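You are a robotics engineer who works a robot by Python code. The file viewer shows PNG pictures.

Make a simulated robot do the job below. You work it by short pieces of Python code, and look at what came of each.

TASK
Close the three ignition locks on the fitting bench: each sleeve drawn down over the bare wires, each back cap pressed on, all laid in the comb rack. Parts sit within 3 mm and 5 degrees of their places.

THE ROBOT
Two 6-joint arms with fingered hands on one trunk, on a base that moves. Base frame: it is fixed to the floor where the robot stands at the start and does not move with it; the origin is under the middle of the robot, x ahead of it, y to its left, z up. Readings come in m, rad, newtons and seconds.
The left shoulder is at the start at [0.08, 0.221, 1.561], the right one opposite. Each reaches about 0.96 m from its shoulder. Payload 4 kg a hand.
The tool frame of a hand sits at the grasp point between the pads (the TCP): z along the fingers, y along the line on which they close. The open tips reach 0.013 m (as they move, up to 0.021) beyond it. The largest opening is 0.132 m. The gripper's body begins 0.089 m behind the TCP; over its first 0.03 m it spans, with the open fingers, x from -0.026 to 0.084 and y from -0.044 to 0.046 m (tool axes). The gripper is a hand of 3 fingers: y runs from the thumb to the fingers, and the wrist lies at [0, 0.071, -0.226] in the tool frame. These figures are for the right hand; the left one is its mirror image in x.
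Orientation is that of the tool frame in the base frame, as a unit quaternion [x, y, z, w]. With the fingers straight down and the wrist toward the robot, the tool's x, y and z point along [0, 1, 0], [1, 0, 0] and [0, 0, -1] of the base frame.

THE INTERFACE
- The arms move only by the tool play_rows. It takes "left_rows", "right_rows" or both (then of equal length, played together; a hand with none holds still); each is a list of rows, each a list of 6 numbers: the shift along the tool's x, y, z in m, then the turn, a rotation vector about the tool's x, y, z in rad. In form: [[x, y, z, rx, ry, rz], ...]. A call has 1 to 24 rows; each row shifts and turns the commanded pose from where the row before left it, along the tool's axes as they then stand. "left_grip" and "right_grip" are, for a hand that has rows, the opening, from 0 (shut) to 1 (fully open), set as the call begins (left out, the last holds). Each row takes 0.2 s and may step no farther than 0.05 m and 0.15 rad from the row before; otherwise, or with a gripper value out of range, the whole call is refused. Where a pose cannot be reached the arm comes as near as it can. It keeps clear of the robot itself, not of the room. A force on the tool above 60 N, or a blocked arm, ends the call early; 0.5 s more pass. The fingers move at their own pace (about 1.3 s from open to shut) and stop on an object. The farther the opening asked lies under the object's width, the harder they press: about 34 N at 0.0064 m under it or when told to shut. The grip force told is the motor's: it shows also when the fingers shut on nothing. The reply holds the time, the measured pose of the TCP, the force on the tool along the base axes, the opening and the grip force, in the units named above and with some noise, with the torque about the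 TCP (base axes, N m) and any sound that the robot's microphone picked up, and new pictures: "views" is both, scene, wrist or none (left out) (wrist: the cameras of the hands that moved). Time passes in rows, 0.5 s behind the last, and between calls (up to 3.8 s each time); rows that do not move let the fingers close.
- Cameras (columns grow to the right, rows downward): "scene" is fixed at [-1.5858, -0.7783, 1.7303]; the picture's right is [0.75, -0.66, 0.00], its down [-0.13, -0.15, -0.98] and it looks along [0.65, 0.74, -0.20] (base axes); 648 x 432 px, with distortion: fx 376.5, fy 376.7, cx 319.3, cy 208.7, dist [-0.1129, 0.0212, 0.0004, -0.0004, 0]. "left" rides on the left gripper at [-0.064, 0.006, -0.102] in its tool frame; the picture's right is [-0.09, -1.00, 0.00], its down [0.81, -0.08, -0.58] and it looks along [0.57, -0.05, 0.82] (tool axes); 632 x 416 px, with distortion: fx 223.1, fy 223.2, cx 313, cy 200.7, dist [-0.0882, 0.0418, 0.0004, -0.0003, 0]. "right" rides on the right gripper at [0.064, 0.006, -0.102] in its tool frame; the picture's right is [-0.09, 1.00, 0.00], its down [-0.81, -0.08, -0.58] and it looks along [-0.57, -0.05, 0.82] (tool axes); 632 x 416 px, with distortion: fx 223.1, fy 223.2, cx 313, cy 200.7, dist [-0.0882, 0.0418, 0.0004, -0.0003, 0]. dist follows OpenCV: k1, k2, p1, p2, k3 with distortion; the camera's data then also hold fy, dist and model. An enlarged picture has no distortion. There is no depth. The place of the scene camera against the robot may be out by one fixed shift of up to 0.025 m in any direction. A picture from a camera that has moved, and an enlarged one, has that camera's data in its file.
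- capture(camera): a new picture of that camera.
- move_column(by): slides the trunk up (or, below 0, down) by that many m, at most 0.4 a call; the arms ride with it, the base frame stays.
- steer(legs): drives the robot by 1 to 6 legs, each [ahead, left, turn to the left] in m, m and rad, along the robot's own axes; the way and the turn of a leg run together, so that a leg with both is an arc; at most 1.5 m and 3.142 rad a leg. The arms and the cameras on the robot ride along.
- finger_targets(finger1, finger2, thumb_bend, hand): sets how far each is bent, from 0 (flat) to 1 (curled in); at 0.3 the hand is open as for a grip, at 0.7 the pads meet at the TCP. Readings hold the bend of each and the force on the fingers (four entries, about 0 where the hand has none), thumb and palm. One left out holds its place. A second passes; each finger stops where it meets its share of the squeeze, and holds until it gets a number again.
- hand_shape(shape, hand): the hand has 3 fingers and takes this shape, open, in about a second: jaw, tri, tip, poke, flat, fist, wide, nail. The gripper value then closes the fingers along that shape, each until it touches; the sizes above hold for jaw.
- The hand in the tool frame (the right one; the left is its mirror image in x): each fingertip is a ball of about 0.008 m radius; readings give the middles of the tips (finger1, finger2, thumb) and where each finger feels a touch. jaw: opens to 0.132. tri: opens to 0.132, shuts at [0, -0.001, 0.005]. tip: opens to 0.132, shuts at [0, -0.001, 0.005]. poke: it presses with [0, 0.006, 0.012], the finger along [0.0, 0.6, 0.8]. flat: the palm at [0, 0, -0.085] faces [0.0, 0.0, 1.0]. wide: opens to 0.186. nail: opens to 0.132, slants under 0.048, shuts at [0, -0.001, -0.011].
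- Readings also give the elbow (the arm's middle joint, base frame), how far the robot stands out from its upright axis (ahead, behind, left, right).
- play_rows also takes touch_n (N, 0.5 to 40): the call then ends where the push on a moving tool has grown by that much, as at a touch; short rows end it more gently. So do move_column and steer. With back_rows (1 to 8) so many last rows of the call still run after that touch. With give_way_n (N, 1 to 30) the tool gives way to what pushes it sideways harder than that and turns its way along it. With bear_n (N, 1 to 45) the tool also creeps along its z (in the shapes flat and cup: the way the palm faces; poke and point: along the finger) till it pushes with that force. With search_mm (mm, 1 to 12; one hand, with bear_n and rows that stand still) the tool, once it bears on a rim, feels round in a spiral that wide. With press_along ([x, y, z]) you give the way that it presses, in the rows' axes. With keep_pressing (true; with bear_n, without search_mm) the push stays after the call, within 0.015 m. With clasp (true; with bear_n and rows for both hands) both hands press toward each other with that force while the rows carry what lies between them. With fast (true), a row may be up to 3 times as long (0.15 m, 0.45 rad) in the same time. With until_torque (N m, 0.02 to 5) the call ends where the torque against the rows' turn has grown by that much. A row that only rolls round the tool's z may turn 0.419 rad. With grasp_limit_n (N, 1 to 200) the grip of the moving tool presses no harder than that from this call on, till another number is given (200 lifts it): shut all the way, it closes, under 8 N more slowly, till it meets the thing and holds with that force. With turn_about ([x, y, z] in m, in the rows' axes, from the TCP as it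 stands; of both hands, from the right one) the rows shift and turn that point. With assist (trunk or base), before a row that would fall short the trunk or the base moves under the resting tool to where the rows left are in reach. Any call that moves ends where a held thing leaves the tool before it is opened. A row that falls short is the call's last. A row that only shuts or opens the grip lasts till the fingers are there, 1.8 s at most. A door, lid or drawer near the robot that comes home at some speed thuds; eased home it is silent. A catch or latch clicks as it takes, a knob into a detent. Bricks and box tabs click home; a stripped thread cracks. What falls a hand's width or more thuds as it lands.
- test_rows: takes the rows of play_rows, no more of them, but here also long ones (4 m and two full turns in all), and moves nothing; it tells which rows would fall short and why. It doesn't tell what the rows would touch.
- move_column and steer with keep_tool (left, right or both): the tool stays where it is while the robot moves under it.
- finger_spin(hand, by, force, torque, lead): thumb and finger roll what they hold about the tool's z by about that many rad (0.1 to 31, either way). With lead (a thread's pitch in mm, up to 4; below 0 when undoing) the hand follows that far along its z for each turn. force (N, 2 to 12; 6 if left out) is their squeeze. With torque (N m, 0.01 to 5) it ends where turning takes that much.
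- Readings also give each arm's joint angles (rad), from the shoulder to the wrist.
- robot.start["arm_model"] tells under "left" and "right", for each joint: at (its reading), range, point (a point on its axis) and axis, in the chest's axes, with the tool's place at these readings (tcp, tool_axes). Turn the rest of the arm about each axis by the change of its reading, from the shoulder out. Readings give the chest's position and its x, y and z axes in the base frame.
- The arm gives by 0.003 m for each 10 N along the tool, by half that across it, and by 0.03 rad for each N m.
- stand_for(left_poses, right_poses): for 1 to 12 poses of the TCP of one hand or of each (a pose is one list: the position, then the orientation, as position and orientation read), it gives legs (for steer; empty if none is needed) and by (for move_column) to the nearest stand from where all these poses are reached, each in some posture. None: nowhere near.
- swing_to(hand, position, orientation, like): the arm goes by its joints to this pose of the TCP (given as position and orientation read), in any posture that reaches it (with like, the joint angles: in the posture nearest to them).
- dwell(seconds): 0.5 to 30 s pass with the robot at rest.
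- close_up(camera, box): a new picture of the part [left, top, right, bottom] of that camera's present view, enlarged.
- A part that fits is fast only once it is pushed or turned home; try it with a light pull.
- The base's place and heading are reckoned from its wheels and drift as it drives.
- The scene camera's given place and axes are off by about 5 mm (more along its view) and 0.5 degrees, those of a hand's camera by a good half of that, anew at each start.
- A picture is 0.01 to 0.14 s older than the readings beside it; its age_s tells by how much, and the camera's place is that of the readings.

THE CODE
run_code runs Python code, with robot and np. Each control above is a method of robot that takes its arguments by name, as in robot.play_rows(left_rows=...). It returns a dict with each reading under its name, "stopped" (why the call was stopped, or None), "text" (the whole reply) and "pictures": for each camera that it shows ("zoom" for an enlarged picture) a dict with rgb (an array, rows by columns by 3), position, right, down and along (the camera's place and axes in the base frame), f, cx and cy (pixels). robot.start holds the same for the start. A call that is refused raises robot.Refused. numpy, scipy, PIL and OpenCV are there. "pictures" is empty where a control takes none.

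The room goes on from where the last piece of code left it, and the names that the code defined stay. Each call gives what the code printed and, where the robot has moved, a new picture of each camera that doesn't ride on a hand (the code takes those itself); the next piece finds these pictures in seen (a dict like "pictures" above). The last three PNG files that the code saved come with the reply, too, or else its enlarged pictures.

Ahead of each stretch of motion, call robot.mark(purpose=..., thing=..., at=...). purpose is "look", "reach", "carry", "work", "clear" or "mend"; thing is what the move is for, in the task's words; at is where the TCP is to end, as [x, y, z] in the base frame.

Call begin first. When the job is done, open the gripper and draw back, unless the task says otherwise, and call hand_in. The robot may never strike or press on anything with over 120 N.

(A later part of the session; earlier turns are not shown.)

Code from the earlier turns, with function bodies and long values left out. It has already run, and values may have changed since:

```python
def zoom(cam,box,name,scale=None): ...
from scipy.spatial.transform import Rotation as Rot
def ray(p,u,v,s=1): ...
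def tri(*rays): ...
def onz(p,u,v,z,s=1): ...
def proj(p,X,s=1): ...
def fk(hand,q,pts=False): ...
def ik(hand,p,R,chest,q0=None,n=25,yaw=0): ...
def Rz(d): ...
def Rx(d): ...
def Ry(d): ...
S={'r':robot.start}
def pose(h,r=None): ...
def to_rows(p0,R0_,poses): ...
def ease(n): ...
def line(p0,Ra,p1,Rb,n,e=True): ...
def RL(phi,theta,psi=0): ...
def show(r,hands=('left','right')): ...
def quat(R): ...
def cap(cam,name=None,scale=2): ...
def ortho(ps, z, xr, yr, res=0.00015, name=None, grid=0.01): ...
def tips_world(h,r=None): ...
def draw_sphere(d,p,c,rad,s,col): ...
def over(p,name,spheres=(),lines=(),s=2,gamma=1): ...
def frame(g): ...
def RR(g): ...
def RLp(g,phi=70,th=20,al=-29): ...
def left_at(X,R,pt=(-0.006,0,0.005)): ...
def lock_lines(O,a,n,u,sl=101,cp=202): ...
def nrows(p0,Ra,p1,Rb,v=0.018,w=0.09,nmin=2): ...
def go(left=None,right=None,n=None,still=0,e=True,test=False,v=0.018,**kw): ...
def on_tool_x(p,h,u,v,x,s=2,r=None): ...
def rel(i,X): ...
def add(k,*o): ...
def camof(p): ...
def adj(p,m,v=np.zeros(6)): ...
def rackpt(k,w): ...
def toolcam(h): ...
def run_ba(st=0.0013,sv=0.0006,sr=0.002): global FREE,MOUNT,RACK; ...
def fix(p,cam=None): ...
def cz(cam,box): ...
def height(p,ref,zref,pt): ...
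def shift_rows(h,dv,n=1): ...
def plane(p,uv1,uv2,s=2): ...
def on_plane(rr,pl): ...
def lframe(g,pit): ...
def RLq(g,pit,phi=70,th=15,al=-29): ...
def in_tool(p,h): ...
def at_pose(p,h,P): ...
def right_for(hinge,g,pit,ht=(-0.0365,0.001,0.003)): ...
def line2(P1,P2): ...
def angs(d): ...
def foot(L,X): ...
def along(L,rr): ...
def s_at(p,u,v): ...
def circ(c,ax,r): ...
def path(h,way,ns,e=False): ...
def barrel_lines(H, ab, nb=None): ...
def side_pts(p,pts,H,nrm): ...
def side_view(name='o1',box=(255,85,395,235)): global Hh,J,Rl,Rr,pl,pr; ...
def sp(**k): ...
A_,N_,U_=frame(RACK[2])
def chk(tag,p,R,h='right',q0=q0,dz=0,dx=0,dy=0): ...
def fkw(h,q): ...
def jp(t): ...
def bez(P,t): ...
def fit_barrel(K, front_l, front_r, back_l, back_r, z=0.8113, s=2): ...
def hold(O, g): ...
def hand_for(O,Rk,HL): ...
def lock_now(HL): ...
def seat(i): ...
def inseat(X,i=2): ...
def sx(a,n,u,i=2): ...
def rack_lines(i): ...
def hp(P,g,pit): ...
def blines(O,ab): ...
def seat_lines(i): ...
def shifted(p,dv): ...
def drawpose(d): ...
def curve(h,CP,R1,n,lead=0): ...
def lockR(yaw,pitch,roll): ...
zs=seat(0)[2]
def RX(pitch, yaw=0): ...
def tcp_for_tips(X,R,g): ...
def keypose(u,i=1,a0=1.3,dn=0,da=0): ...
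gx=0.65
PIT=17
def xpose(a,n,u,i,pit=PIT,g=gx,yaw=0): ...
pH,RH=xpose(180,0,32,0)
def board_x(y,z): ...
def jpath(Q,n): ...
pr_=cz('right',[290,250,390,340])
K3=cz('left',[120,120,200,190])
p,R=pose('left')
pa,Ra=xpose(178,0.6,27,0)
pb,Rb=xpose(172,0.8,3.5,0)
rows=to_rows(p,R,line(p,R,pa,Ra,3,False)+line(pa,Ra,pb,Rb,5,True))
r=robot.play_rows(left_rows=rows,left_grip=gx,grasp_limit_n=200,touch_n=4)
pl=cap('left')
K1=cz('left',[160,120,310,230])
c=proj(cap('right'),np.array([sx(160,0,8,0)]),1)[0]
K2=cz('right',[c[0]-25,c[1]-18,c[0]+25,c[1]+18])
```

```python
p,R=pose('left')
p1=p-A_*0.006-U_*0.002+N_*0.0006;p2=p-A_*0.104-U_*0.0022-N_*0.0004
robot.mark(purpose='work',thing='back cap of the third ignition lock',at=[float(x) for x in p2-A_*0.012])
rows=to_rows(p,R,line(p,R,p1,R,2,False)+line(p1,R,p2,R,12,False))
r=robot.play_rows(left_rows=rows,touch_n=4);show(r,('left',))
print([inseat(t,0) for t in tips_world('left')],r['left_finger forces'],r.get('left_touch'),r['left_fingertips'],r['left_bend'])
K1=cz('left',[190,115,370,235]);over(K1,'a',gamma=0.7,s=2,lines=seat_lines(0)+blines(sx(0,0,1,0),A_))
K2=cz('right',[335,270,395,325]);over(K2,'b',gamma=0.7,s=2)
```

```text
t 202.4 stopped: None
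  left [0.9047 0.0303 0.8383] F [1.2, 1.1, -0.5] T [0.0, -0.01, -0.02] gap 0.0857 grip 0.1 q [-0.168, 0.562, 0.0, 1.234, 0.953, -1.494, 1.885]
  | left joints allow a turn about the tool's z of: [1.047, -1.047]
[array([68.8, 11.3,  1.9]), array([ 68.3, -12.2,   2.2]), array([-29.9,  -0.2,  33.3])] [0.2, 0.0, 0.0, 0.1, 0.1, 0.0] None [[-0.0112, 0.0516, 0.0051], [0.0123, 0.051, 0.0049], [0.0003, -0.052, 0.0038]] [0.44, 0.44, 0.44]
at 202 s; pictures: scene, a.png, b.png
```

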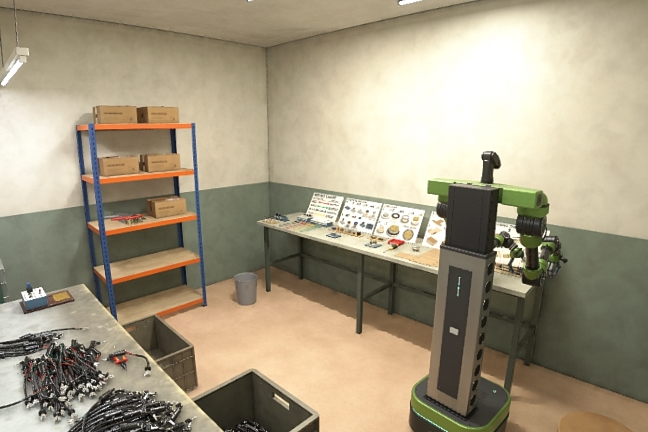

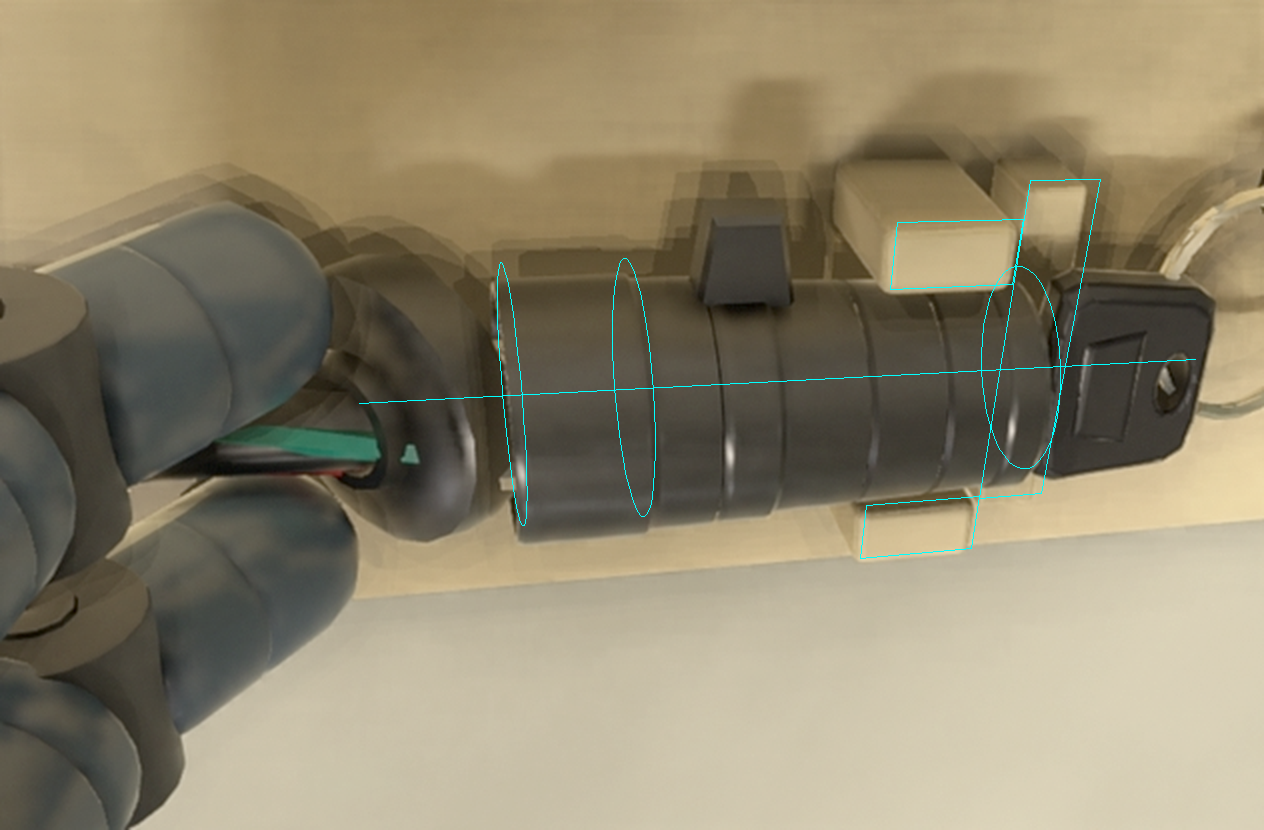

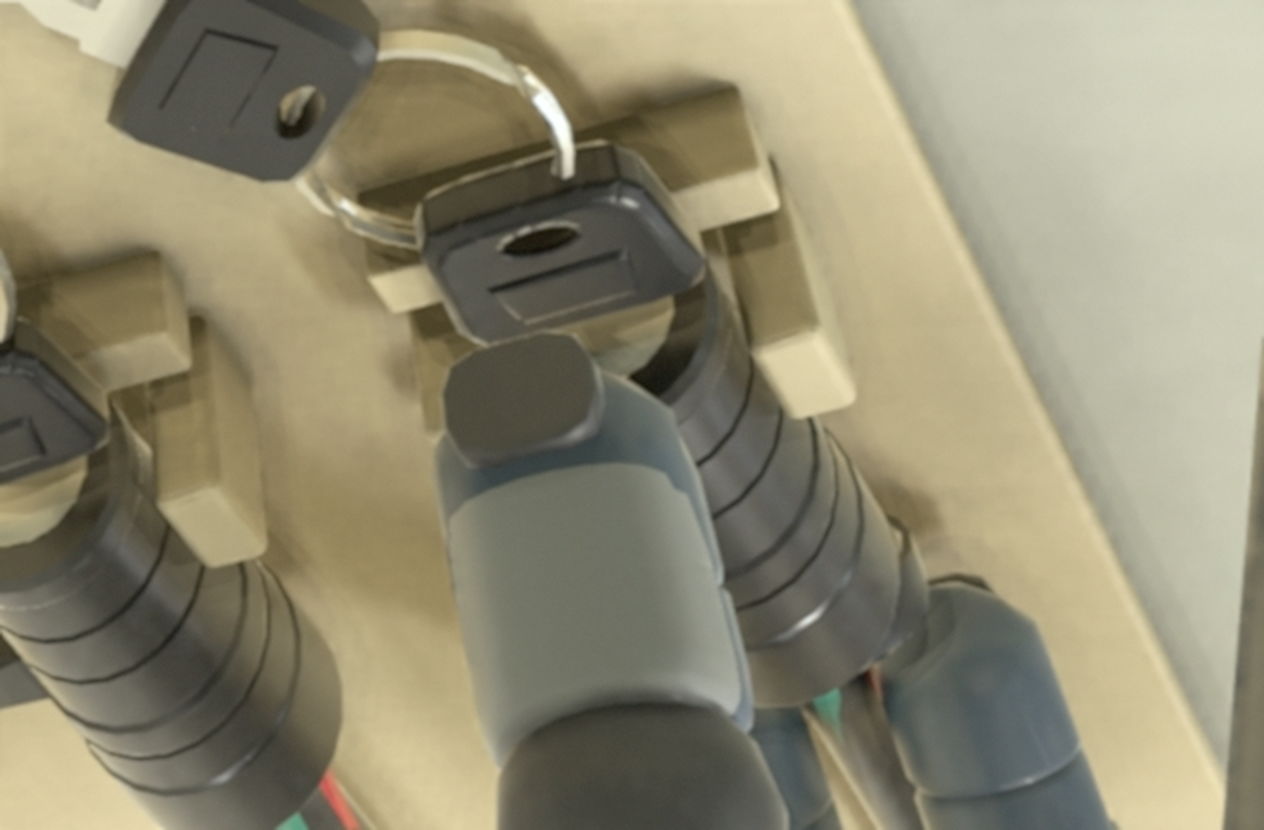

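```python
K3=cz('left',[215,140,295,205]);over(K3,'a',gamma=0.5,s=2)
print(inseat(K3['position'],0))
# barrel's rear top edge from the right camera, now and before
def on_a(K,px,a,i=0,s=2):
    o,d=ray(K,*px,s);t=(sx(a,0,0,i)-o)@A_/(d@A_);return inseat(o+d*t,i)
print('now',on_a(K2,(790,705),47.5),'before',on_a(pr_,(940,615),47.5), 'lock2',on_a(pr_,(610,697),47.5,1))
K4=cz('right',[362,300,392,322]);over(K4,'b',gamma=0.5,s=2)
```

```text
[ 57.2  62.4 119.4]
now [47.5 -1.7 11.7] before [47.5  0.  11.7] lock2 [47.5 -2.6 12.5]
at 202 s; pictures: a.png, b.png
```

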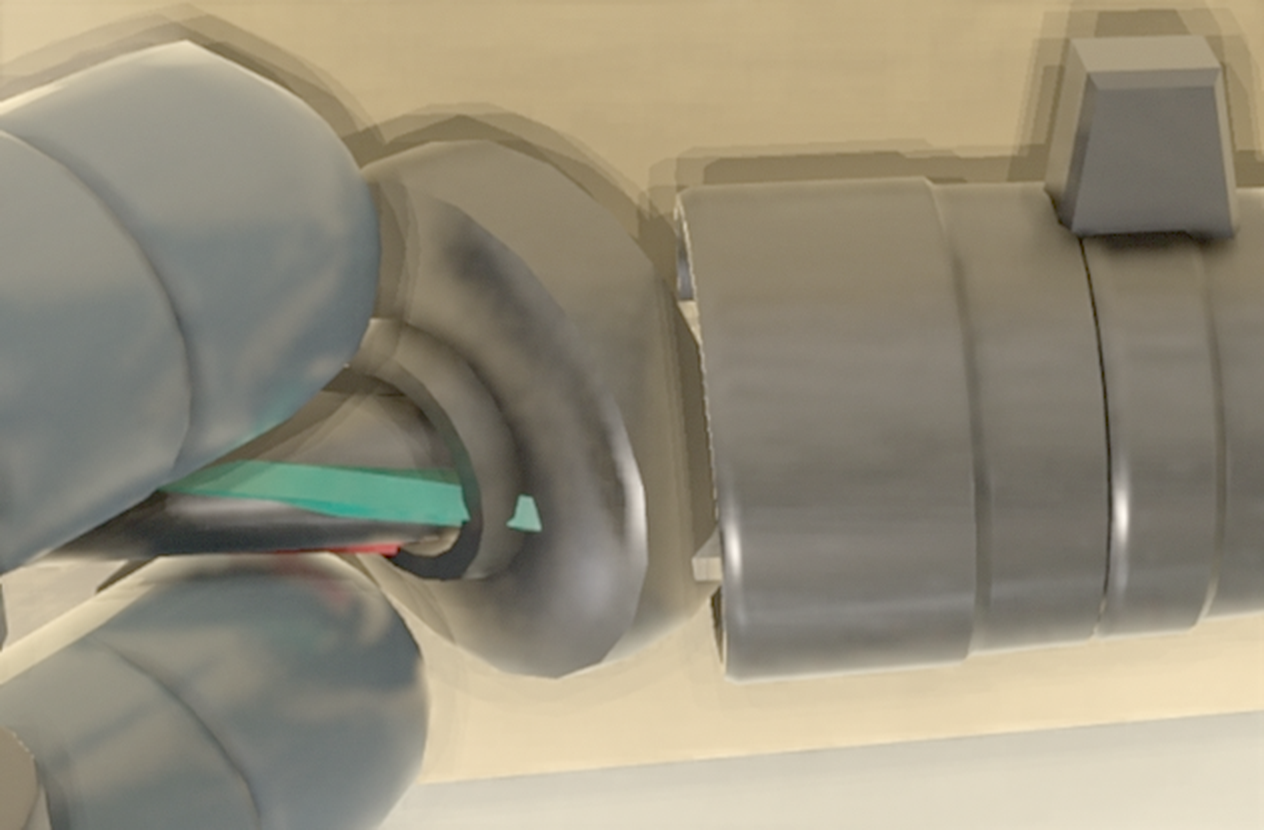

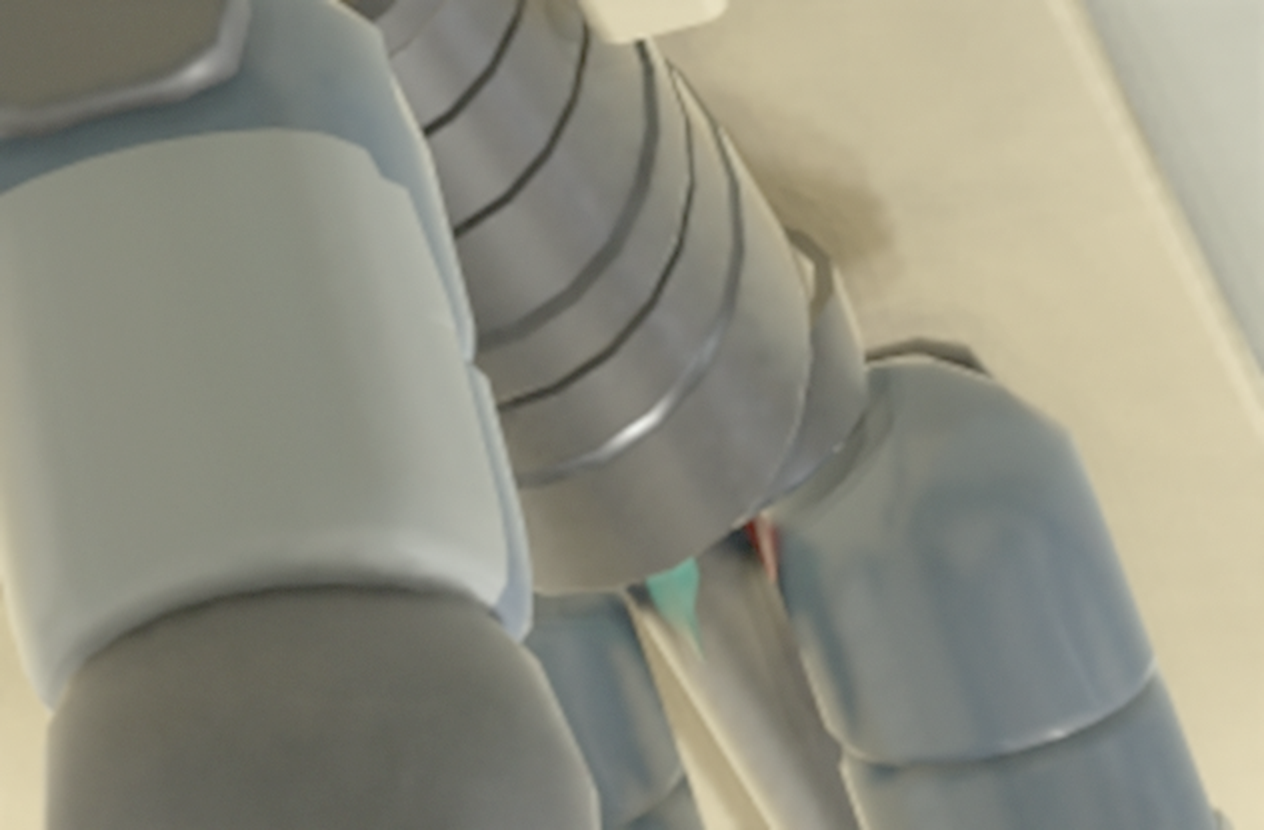

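```python
rows=shift_rows('left',-A_*0.007-N_*0.0004,5)
r=robot.play_rows(left_rows=rows,touch_n=3);show(r,('left',))
print([inseat(t,0) for t in tips_world('left')],r['left_finger forces'],r.get('left_touch'),r['left_fingertips'],r['left_bend'])
K3=cz('left',[205,135,305,210]);over(K3,'a',gamma=0.5,s=2)
K4=cz('right',[355,292,395,324]);over(K4,'b',gamma=0.5,s=2)
```

```text
t 203.9 stopped: None
  left [0.9041 0.0242 0.8388] F [0.2, 1.2, 0.5] T [0.08, 0.01, -0.01] gap 0.086 grip 0.0 q [-0.178, 0.571, 0.0, 1.225, 0.949, -1.484, 1.89]
  | left_touch: [[-0.0111, 0.0472, 0.0103], [0.0099, 0.0484, 0.0095], -] | left joints allow a turn about the tool's z of: [1.047, -1.047]
[array([62.8, 10.3,  2.5]), array([ 62.3, -13.2,   2.8]), array([-36. ,  -1.3,  33.7])] [1.0, 1.0, 0.0, 0.1, 0.0, 0.0] [[-0.0111, 0.0472, 0.0103], [0.0099, 0.0484, 0.0095], None] [[-0.0112, 0.0516, 0.0051], [0.0123, 0.051, 0.0049], [0.0003, -0.052, 0.0038]] [0.44, 0.44, 0.44]
at 204 s; pictures: scene, a.png, b.png
```

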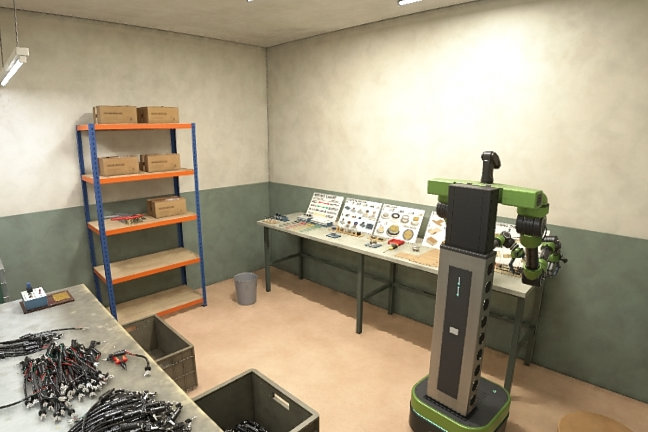

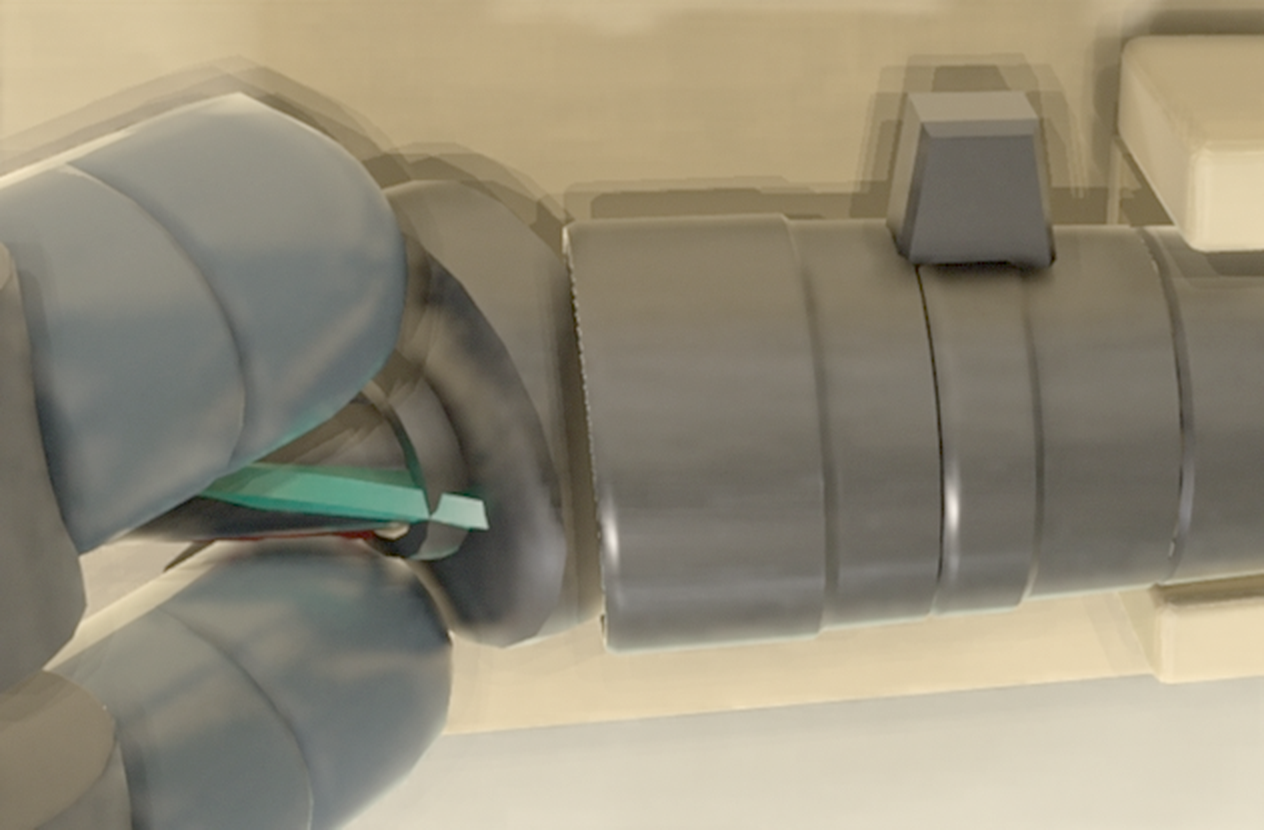

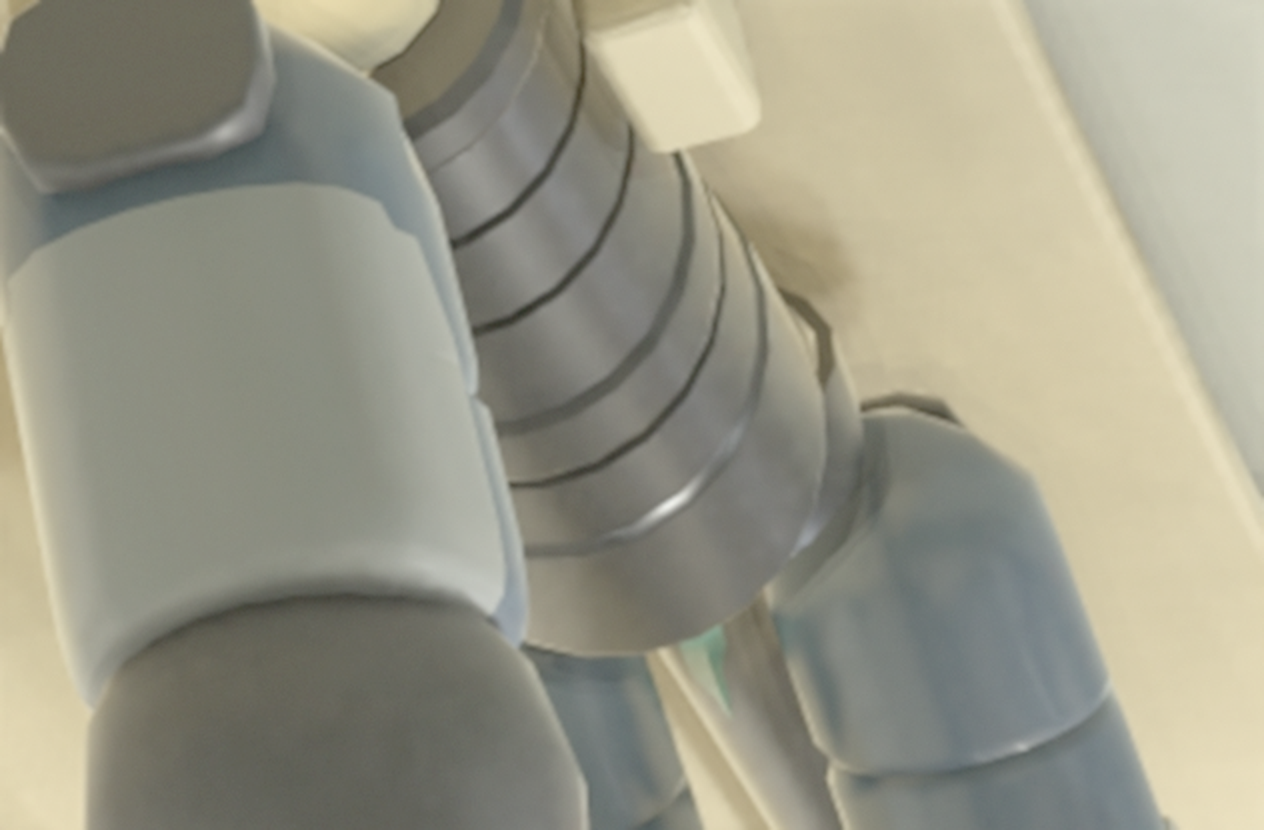

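```python
print('barrel rear top',on_a(K4,(615,656),47.0))
def cap_lines(C,tilt,yaw=0):
    ax=Rot.from_rotvec(U_*np.radians(yaw)).as_matrix()@(A_*np.cos(np.radians(tilt))+U_*np.sin(np.radians(tilt)))
    return [circ(C,ax,0.01225),circ(C+ax*0.0055,ax,0.01225),circ(C+ax*0.0075,ax,0.0105),circ(C+ax*0.0098,ax,0.0055)]
L=cap_lines(sx(50.5,-1,-2.5,0),33)+blines(sx(0,-0.5,1.5,0),A_)
T=tips_world('left')
over(K3,'a',gamma=0.5,s=2,lines=L,spheres=[(t,0.0074) for t in T[:2]]);over(K4,'b',gamma=0.5,s=2,lines=L)
```

```text
barrel rear top [47.   0.1 12.5]
at 204 s; pictures: a.png, b.png
```

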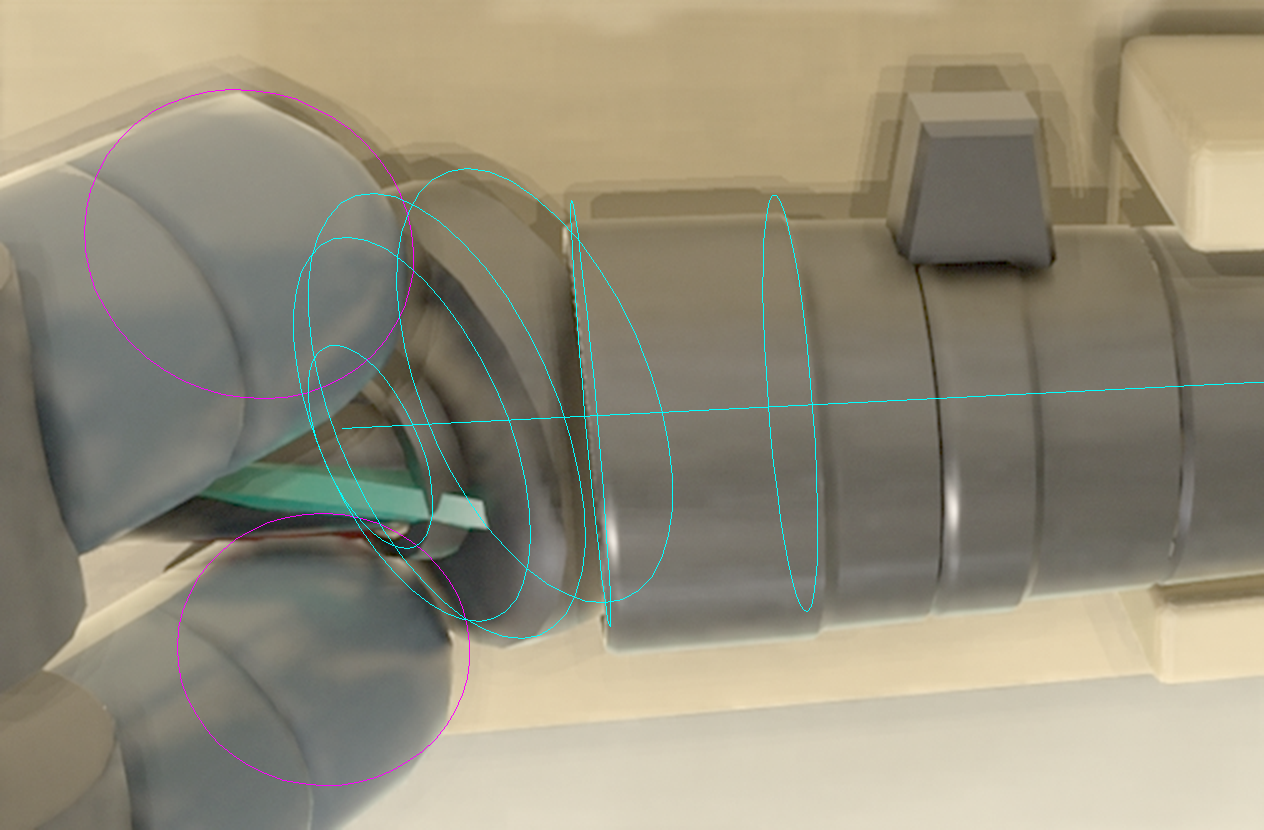

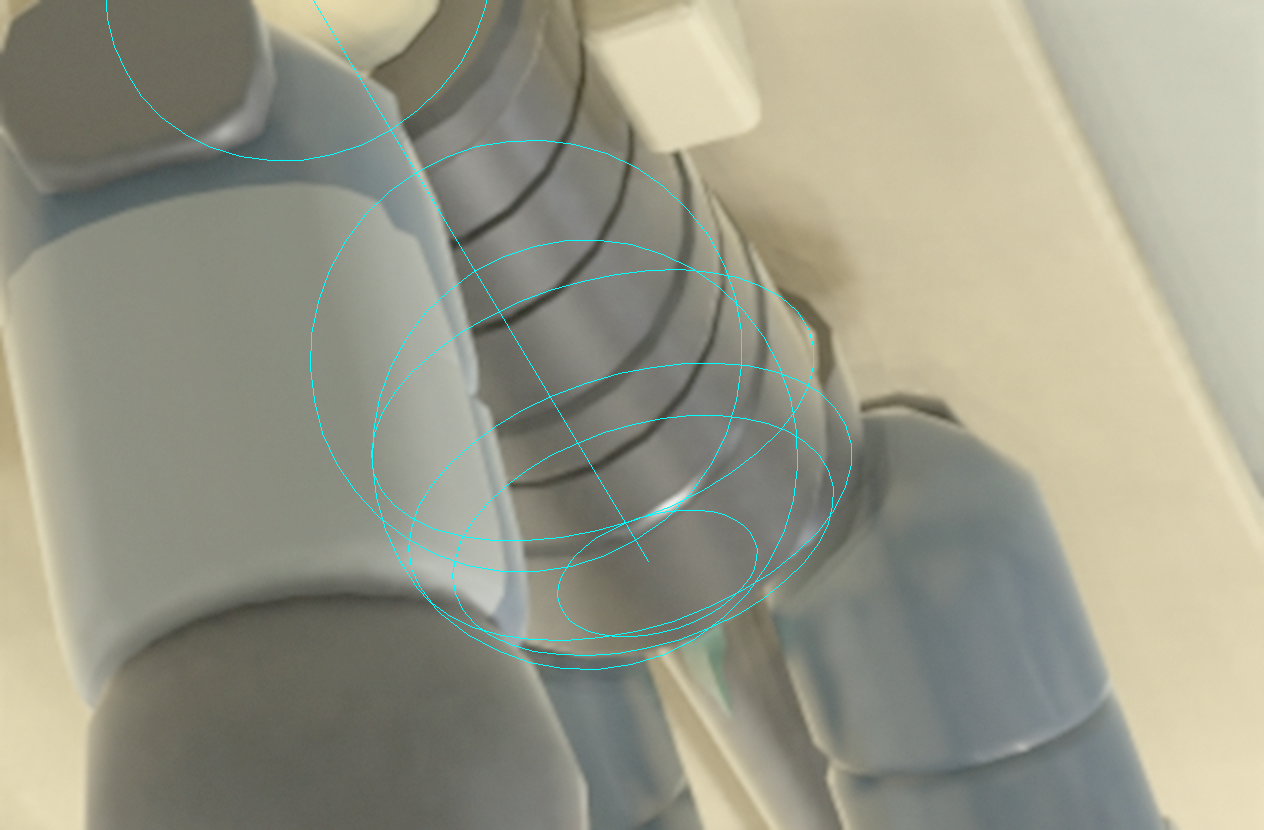

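```python
def look(i=0,tag=''):
    r=S['r']
    print([inseat(t,i) for t in tips_world('left')],r['left_finger forces'],r.get('left_touch'),r['left_fingertips'],r['left_bend'])
    c=proj(cap('left'),np.array([sx(45,0,1,i)]),1)[0]
    K3=cz('left',[c[0]-50,c[1]-37,c[0]+50,c[1]+37]);over(K3,'a',gamma=0.5,s=2)
    c=proj(cap('right'),np.array([sx(35,0,5,i)]),1)[0]
    K4=cz('right',[c[0]-27,c[1]-22,c[0]+27,c[1]+18]);over(K4,'b',gamma=0.5,s=2)
    return K3,K4
rows=shift_rows('left',-A_*0.005+U_*0.001,4)
r=robot.play_rows(left_rows=rows,touch_n=4);show(r,('left',))
K3,K4=look()
```

```text
t 205.0 stopped: None
  left [0.9039 0.0187 0.8402] F [-0.5, 2.8, 0.0] T [0.04, -0.01, 0.01] gap 0.0865 grip 0.0 q [-0.187, 0.571, 0.0, 1.223, 0.946, -1.477, 1.895]
  | left_touch: [[-0.0117, 0.0455, 0.007], [0.011, 0.0452, 0.0067], -] | left joints allow a turn about the tool's z of: [1.047, -0.873]
[array([58.3, 10.7,  3.7]), array([ 57.7, -13.4,   3.9]), array([-41.4,  -1.9,  35.2])] [1.2, 1.0, 0.1, 0.0, 0.1, 0.1] [[-0.0117, 0.0455, 0.007], [0.011, 0.0452, 0.0067], None] [[-0.0122, 0.0526, 0.0049], [0.0119, 0.0519, 0.0048], [0.0003, -0.052, 0.0038]] [0.43, 0.43, 0.44]
at 205 s; pictures: scene, a.png, b.png
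```

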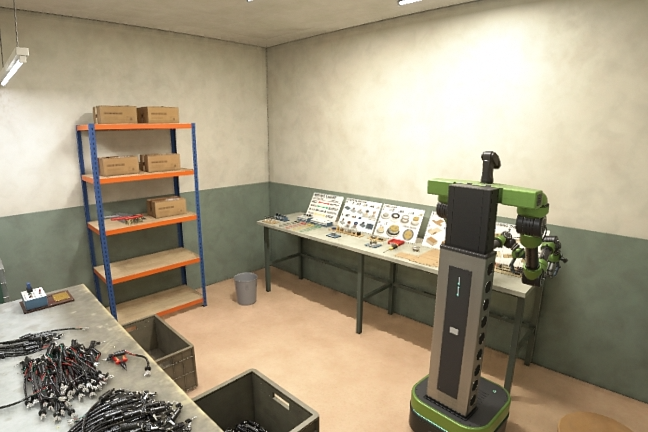

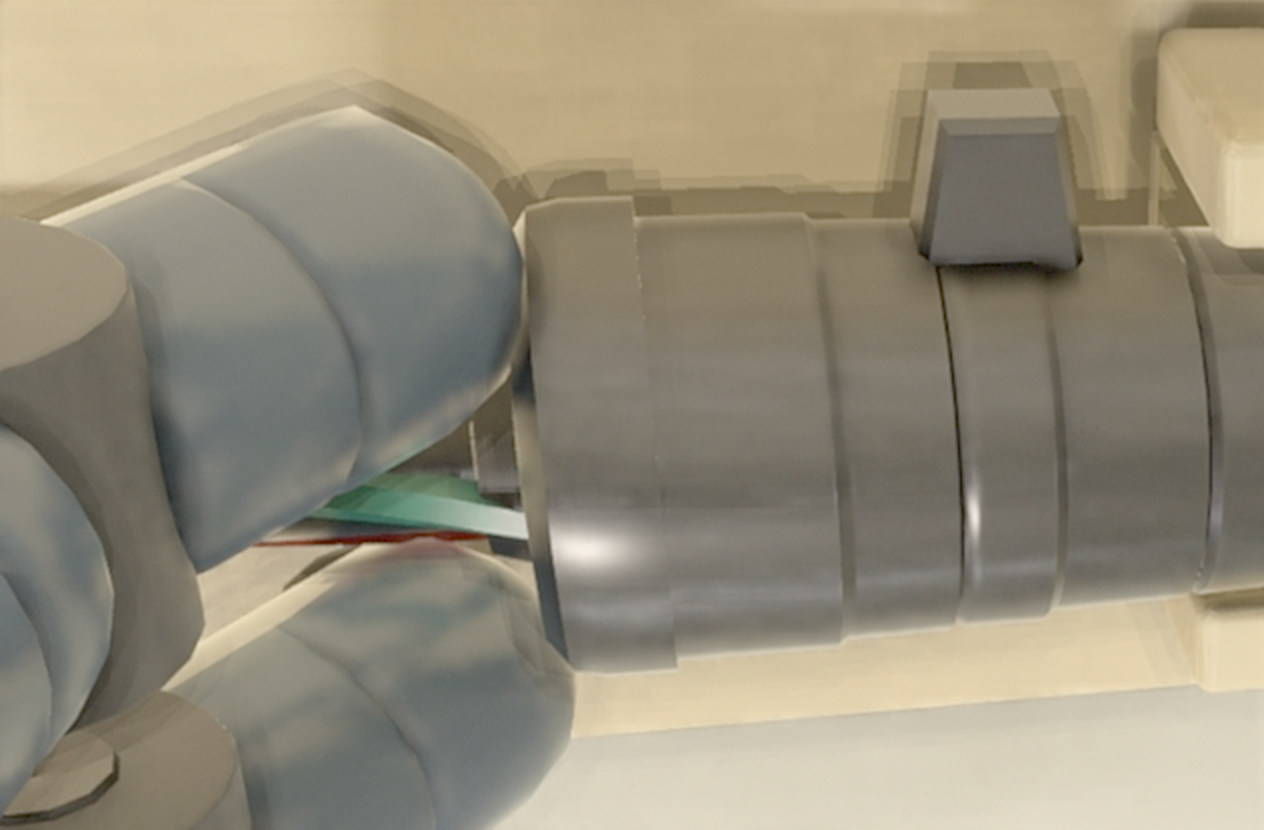

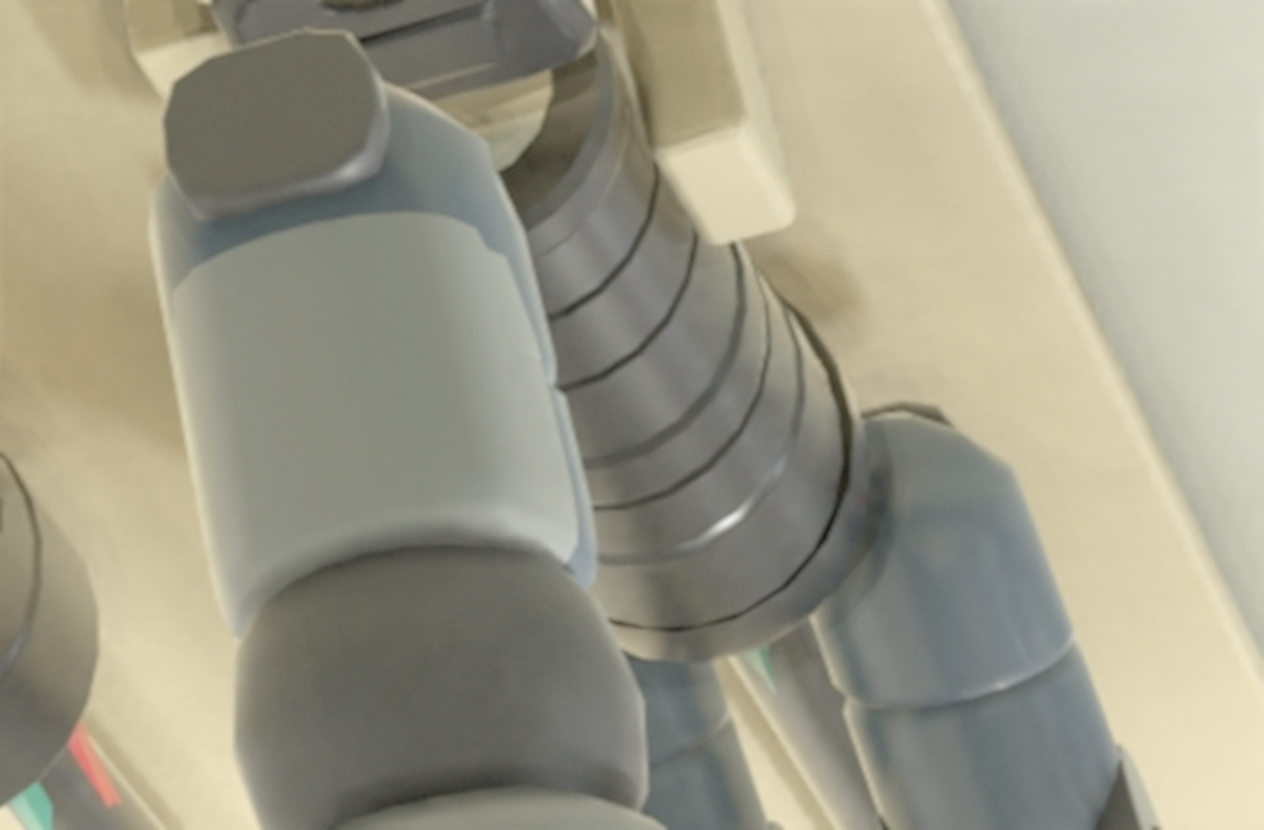

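```python
dpress=-A_*np.cos(np.radians(11))+U_*np.sin(np.radians(11))
rows=shift_rows('left',dpress*0.012,8)+[[0.]*6]*2
r=robot.play_rows(left_rows=rows,touch_n=22);show(r,('left',))
K3,K4=look()
```

```text
t 207.7 stopped: None
  left [0.9049 0.013  0.8424] F [-3.0, 18.5, 3.2] T [0.49, 0.05, 0.07] gap 0.0878 grip 0.1 q [-0.202, 0.583, 0.0, 1.215, 0.925, -1.468, 1.911]
  | left_mean force: [-2.31, 15.83, 3.01] | left_touch: [[-0.0108, 0.0485, 0.0061], [0.0107, 0.0508, 0.006], -] | right_mean force: [0.11, -0.19, -0.01] | left joints allow a turn about the tool's z of: [1.047, -0.873] | heard: snap
[array([54.2, 11.1,  6. ]), array([ 54.8, -13. ,   6.3]), array([-47.4,  -1.2,  36.6])] [9.3, 9.4, 0.1, 0.0, 0.1, 0.0] [[-0.0108, 0.0485, 0.0061], [0.0107, 0.0508, 0.006], None] [[-0.0123, 0.054, 0.0053], [0.0118, 0.0546, 0.0046], [0.0003, -0.052, 0.0038]] [0.42, 0.42, 0.44]
at 208 s; pictures: scene, a.png, b.png
```

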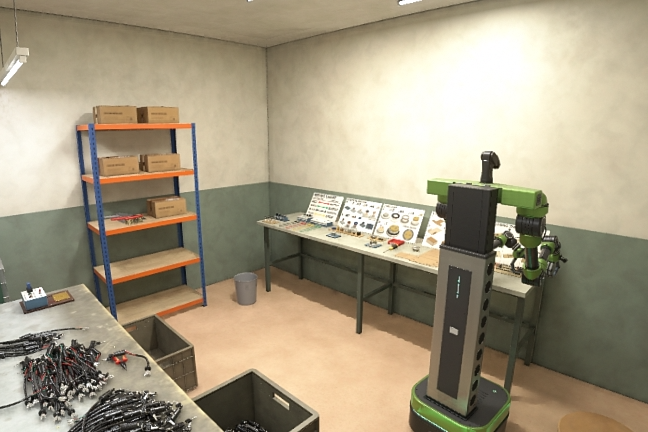

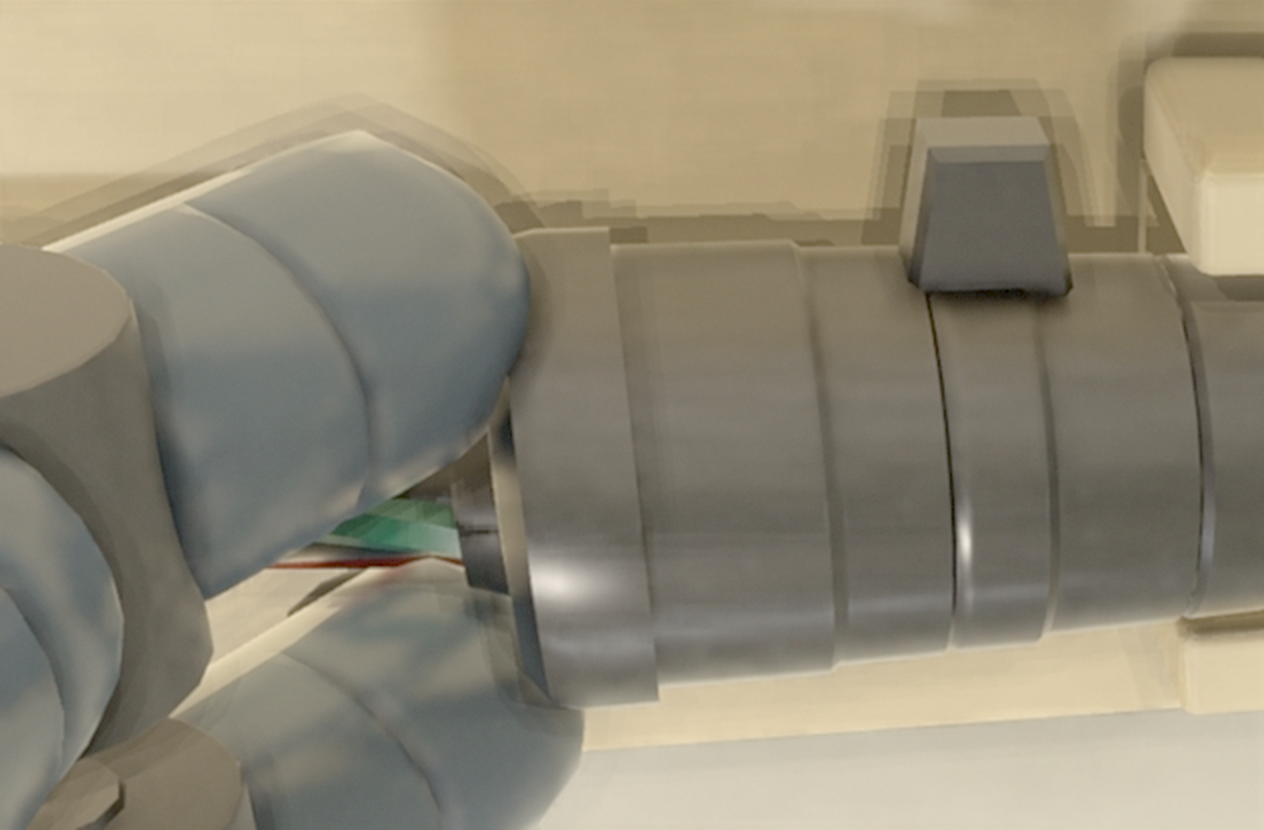

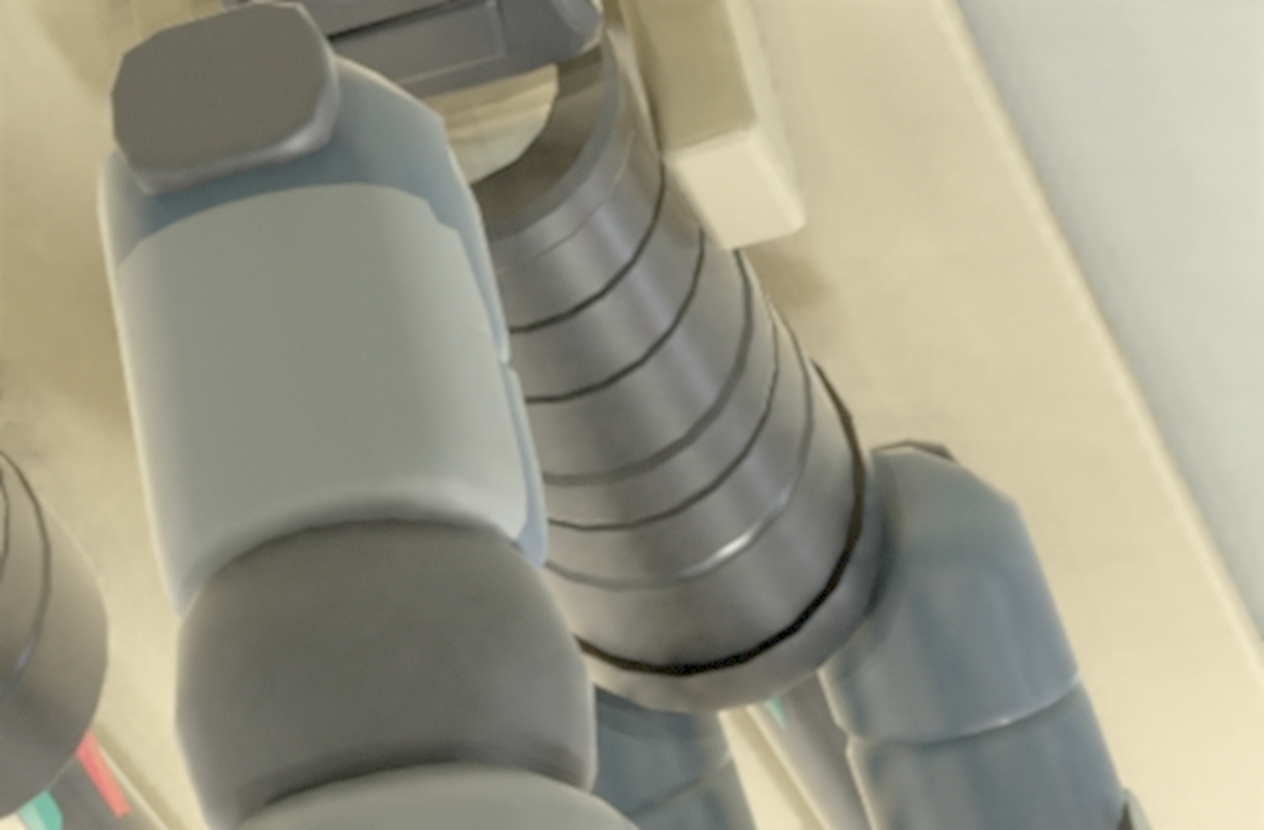

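```python
for nm,px,u in (('cap top rear',(403,150),13),('cap top front',(432,150),13),('cap far',(438,89),2),('cap near',(446,208),2),('sleeve rear',(371,146),1),('sleeve',(600,158),1),('sleeve front',(800,175),1),('fork far',(50,57),8.3),('fork near',(122,180),8.3)):
    print(nm,inseat(onz(pl,*px,zs+u/1e3,2),1))
for nm,px,u in (('fork far0',(222,345),8.3),('cap3',(505,339),2)):
    print(nm,inseat(onz(pl,*px,zs+u/1e3,2),0))
for a in (186,50):
    pp,RR_=xpose(a,0,2.5,1);chk('s1',pp,RR_,'left',S['r']['left_joint angles'])
for a in (85,50):
    pp,RR_=xpose(a,0,2.5,2)
    for dz in (0,-0.04,-0.08,-0.12): chk('s2 dz%.2f'%dz,pp,RR_,'left',S['r']['left_joint angles'],dz=dz)
over(cap('left'),'a',gamma=0.8)
```

```text
cap top rear [174.9   0.4  13. ]
cap top front [169.2   0.7  13. ]
cap far [167.2  11.5   2. ]
cap near [168.4 -13.2   2. ]
sleeve rear [182.8  -0.3   1. ]
sleeve [130.1  -0.4   1. ]
sleeve front [68.9 -0.7  1. ]
fork far [224.    8.    8.3]
fork near [225.1  -8.5   8.3]
fork far0 [223.3   9.1   8.3]
cap3 [156.2   2.9   2. ]
s1 [0.948 0.152 0.839] err 0.0000 [ 0.05  0.7   0.    0.98  1.   -1.61  1.68] elbow [0.59 0.27 1.03]
s1 [0.958 0.016 0.839] err 0.0000 [-0.17  0.78  0.    0.84  0.97 -1.39  1.75] elbow [0.61 0.21 1.05]
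s2 dz0.00 [1.008 0.055 0.839] err 0.0158 [-0.1   1.1   0.    0.21  1.04 -1.28  1.44] elbow [0.67 0.22 1.16]
s2 dz-0.04 [1.008 0.055 0.839] err 0.0000 [-0.1   1.02  0.    0.49  1.   -1.39  1.62] elbow [0.66 0.22 1.09]
s2 dz-0.08 [1.008 0.055 0.839] err 0.0000 [-0.1   0.99  0.    0.66  0.98 -1.47  1.74] elbow [0.66 0.22 1.04]
s2 dz-0.12 [1.008 0.055 0.839] err 0.0000 [-0.1   1.    0.    0.77  0.97 -1.53  1.83] elbow [0.66 0.22 1.  ]
s2 dz0.00 [1.011 0.02  0.839] err 0.0324 [-0.15  1.1   0.    0.21  1.04 -1.23  1.47] elbow [0.67 0.2  1.16]
s2 dz-0.04 [1.011 0.02  0.839] err 0.0000 [-0.15  1.13  0.    0.28  1.02 -1.29  1.55] elbow [0.67 0.2  1.13]
s2 dz-0.08 [1.011 0.02  0.839] err 0.0000 [-0.15  1.04  0.    0.57  0.98 -1.4   1.73] elbow [0.66 0.2  1.06]
s2 dz-0.12 [1.011 0.02  0.839] err 0.0000 [-0.15  1.04  0.    0.69  0.96 -1.47  1.83] elbow [0.66 0.2  1.02]
at 208 s; pictures: a.png
```

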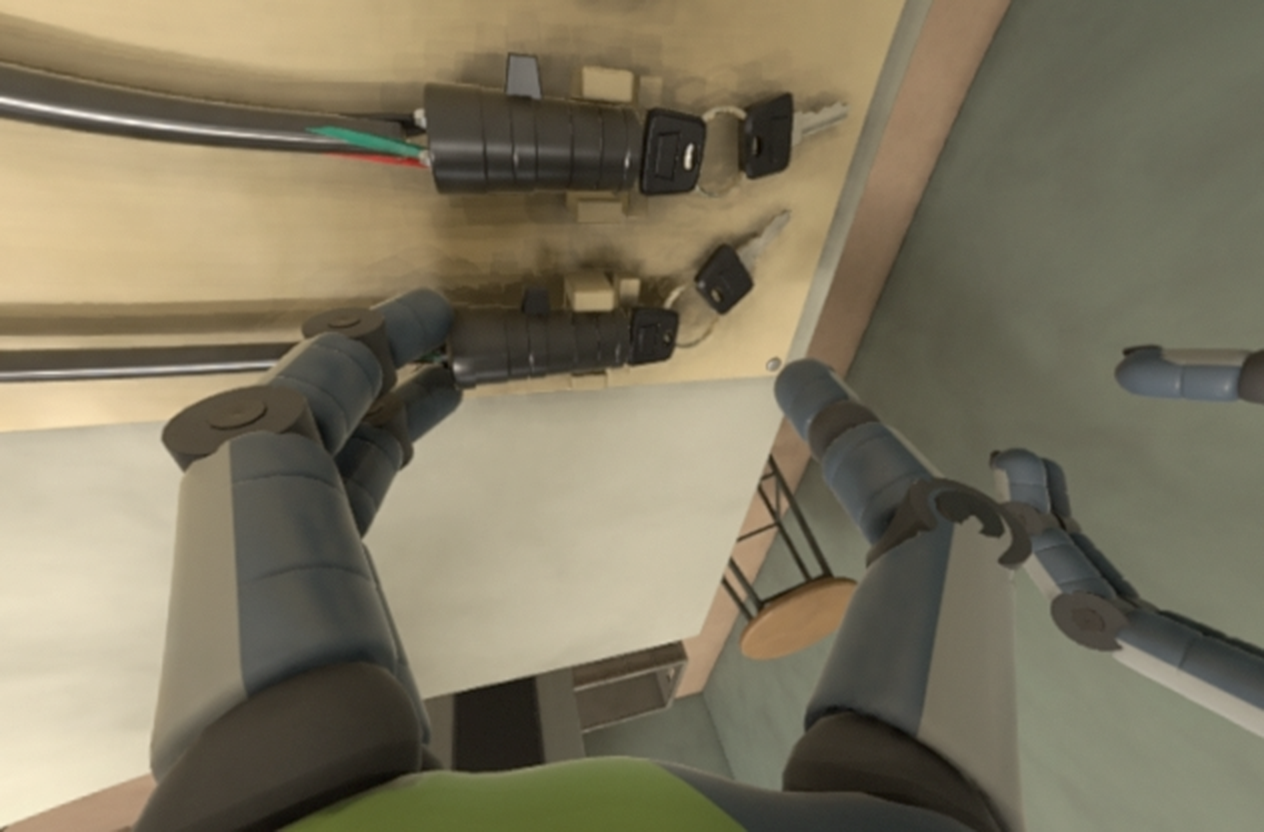

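```python
pc=np.array([0.9048,0.0062,0.8425]);Rc=RX(PIT)
p1=pc-dpress*0.013-U_*0.001
p2=p1+A_*0.007
pH2,_=xpose(187,-0.5,17,1)
P=line(pc,Rc,p1,Rc,3,False)+line(p1,Rc,p2,Rc,1,False)
P+=[(bez([p2,p2+A_*0.012+U_*0.05,pH2+U_*0.055-A_*0.01-N_*0.005,pH2+U_*0.02,pH2],t),Rc) for t in ease(11)]
for a,b in P: print(inseat(a+Rc@np.array([0,0.051,0.005]),0),end=' ')
rows=to_rows(pc,Rc,P)
robot.mark(purpose='clear',thing='back cap of the third ignition lock',at=[float(x) for x in p2])
tx=robot.test_rows(left_rows=rows)['text'];print(tx)
robot.mark(purpose='reach',thing='back cap of the second ignition lock',at=[float(x) for x in xpose(186,-0.5,2,1)[0]])
if 'fall short' not in tx:
    r=robot.play_rows(left_rows=rows);show(r,('left',))
    print([inseat(t,1) for t in tips_world('left')],np.degrees(Rot.from_matrix(pose('left')[1]@Rc.T).as_rotvec()))
    pl=cap('left');over(pl,'a',gamma=0.8)
    K1=cz('left',[120,110,290,220]);over(K1,'b',gamma=0.7,s=2,lines=[[sx(150,-0.4,1,1),sx(200,-0.4,1,1)]]+[[sx(a,sg*n,8.3,1) for a,n in ((217,5.3),(228,5.3),(228,11.2),(217,11.2),(217,5.3))] for sg in (1,-1)])
    K2=cz('right',[335,270,395,325]);over(K2,'c',gamma=0.6,s=2)
```

```text
[48.4 -1.7  5.1] [52.7 -1.7  4. ] [57.  -1.7  2.8] [64.  -1.7  2.8] [68.9 -0.6 14.6] [79.4  3.2 27.1] [95.8  9.9 38.4] [116.3  18.9  46.7] [137.8  28.8  50.6] [157.   37.7  49.6] [171.4  44.6  44.6] [180.5  49.   37.2] [185.1  51.2  29.3] [186.8  52.   22.3] [187.1  52.2  17. ] every row is in reach
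left fingertips at the last pose, as now bent (base frame): [[0.956, 0.203, 0.832], [0.932, 0.202, 0.832], [0.952, 0.101, 0.864]]
t 211.2 stopped: None
  left [0.9492 0.1533 0.853 ] F [-0.2, -0.3, 0.0] T [0.0, 0.0, -0.04] gap 0.0858 grip 0.1 q [0.045, 0.691, 0.0, 1.052, 0.998, -1.637, 1.726]
  | left joints allow a turn about the tool's z of: [1.222, -1.222]
[array([187.5,  13.4,  16.8]), array([186.7, -10.1,  16.4]), array([89.3,  0.9, 48.1])] [-0.0243 -0.3777  0.0565]
at 211 s; pictures: scene, a.png, b.png, c.png
```

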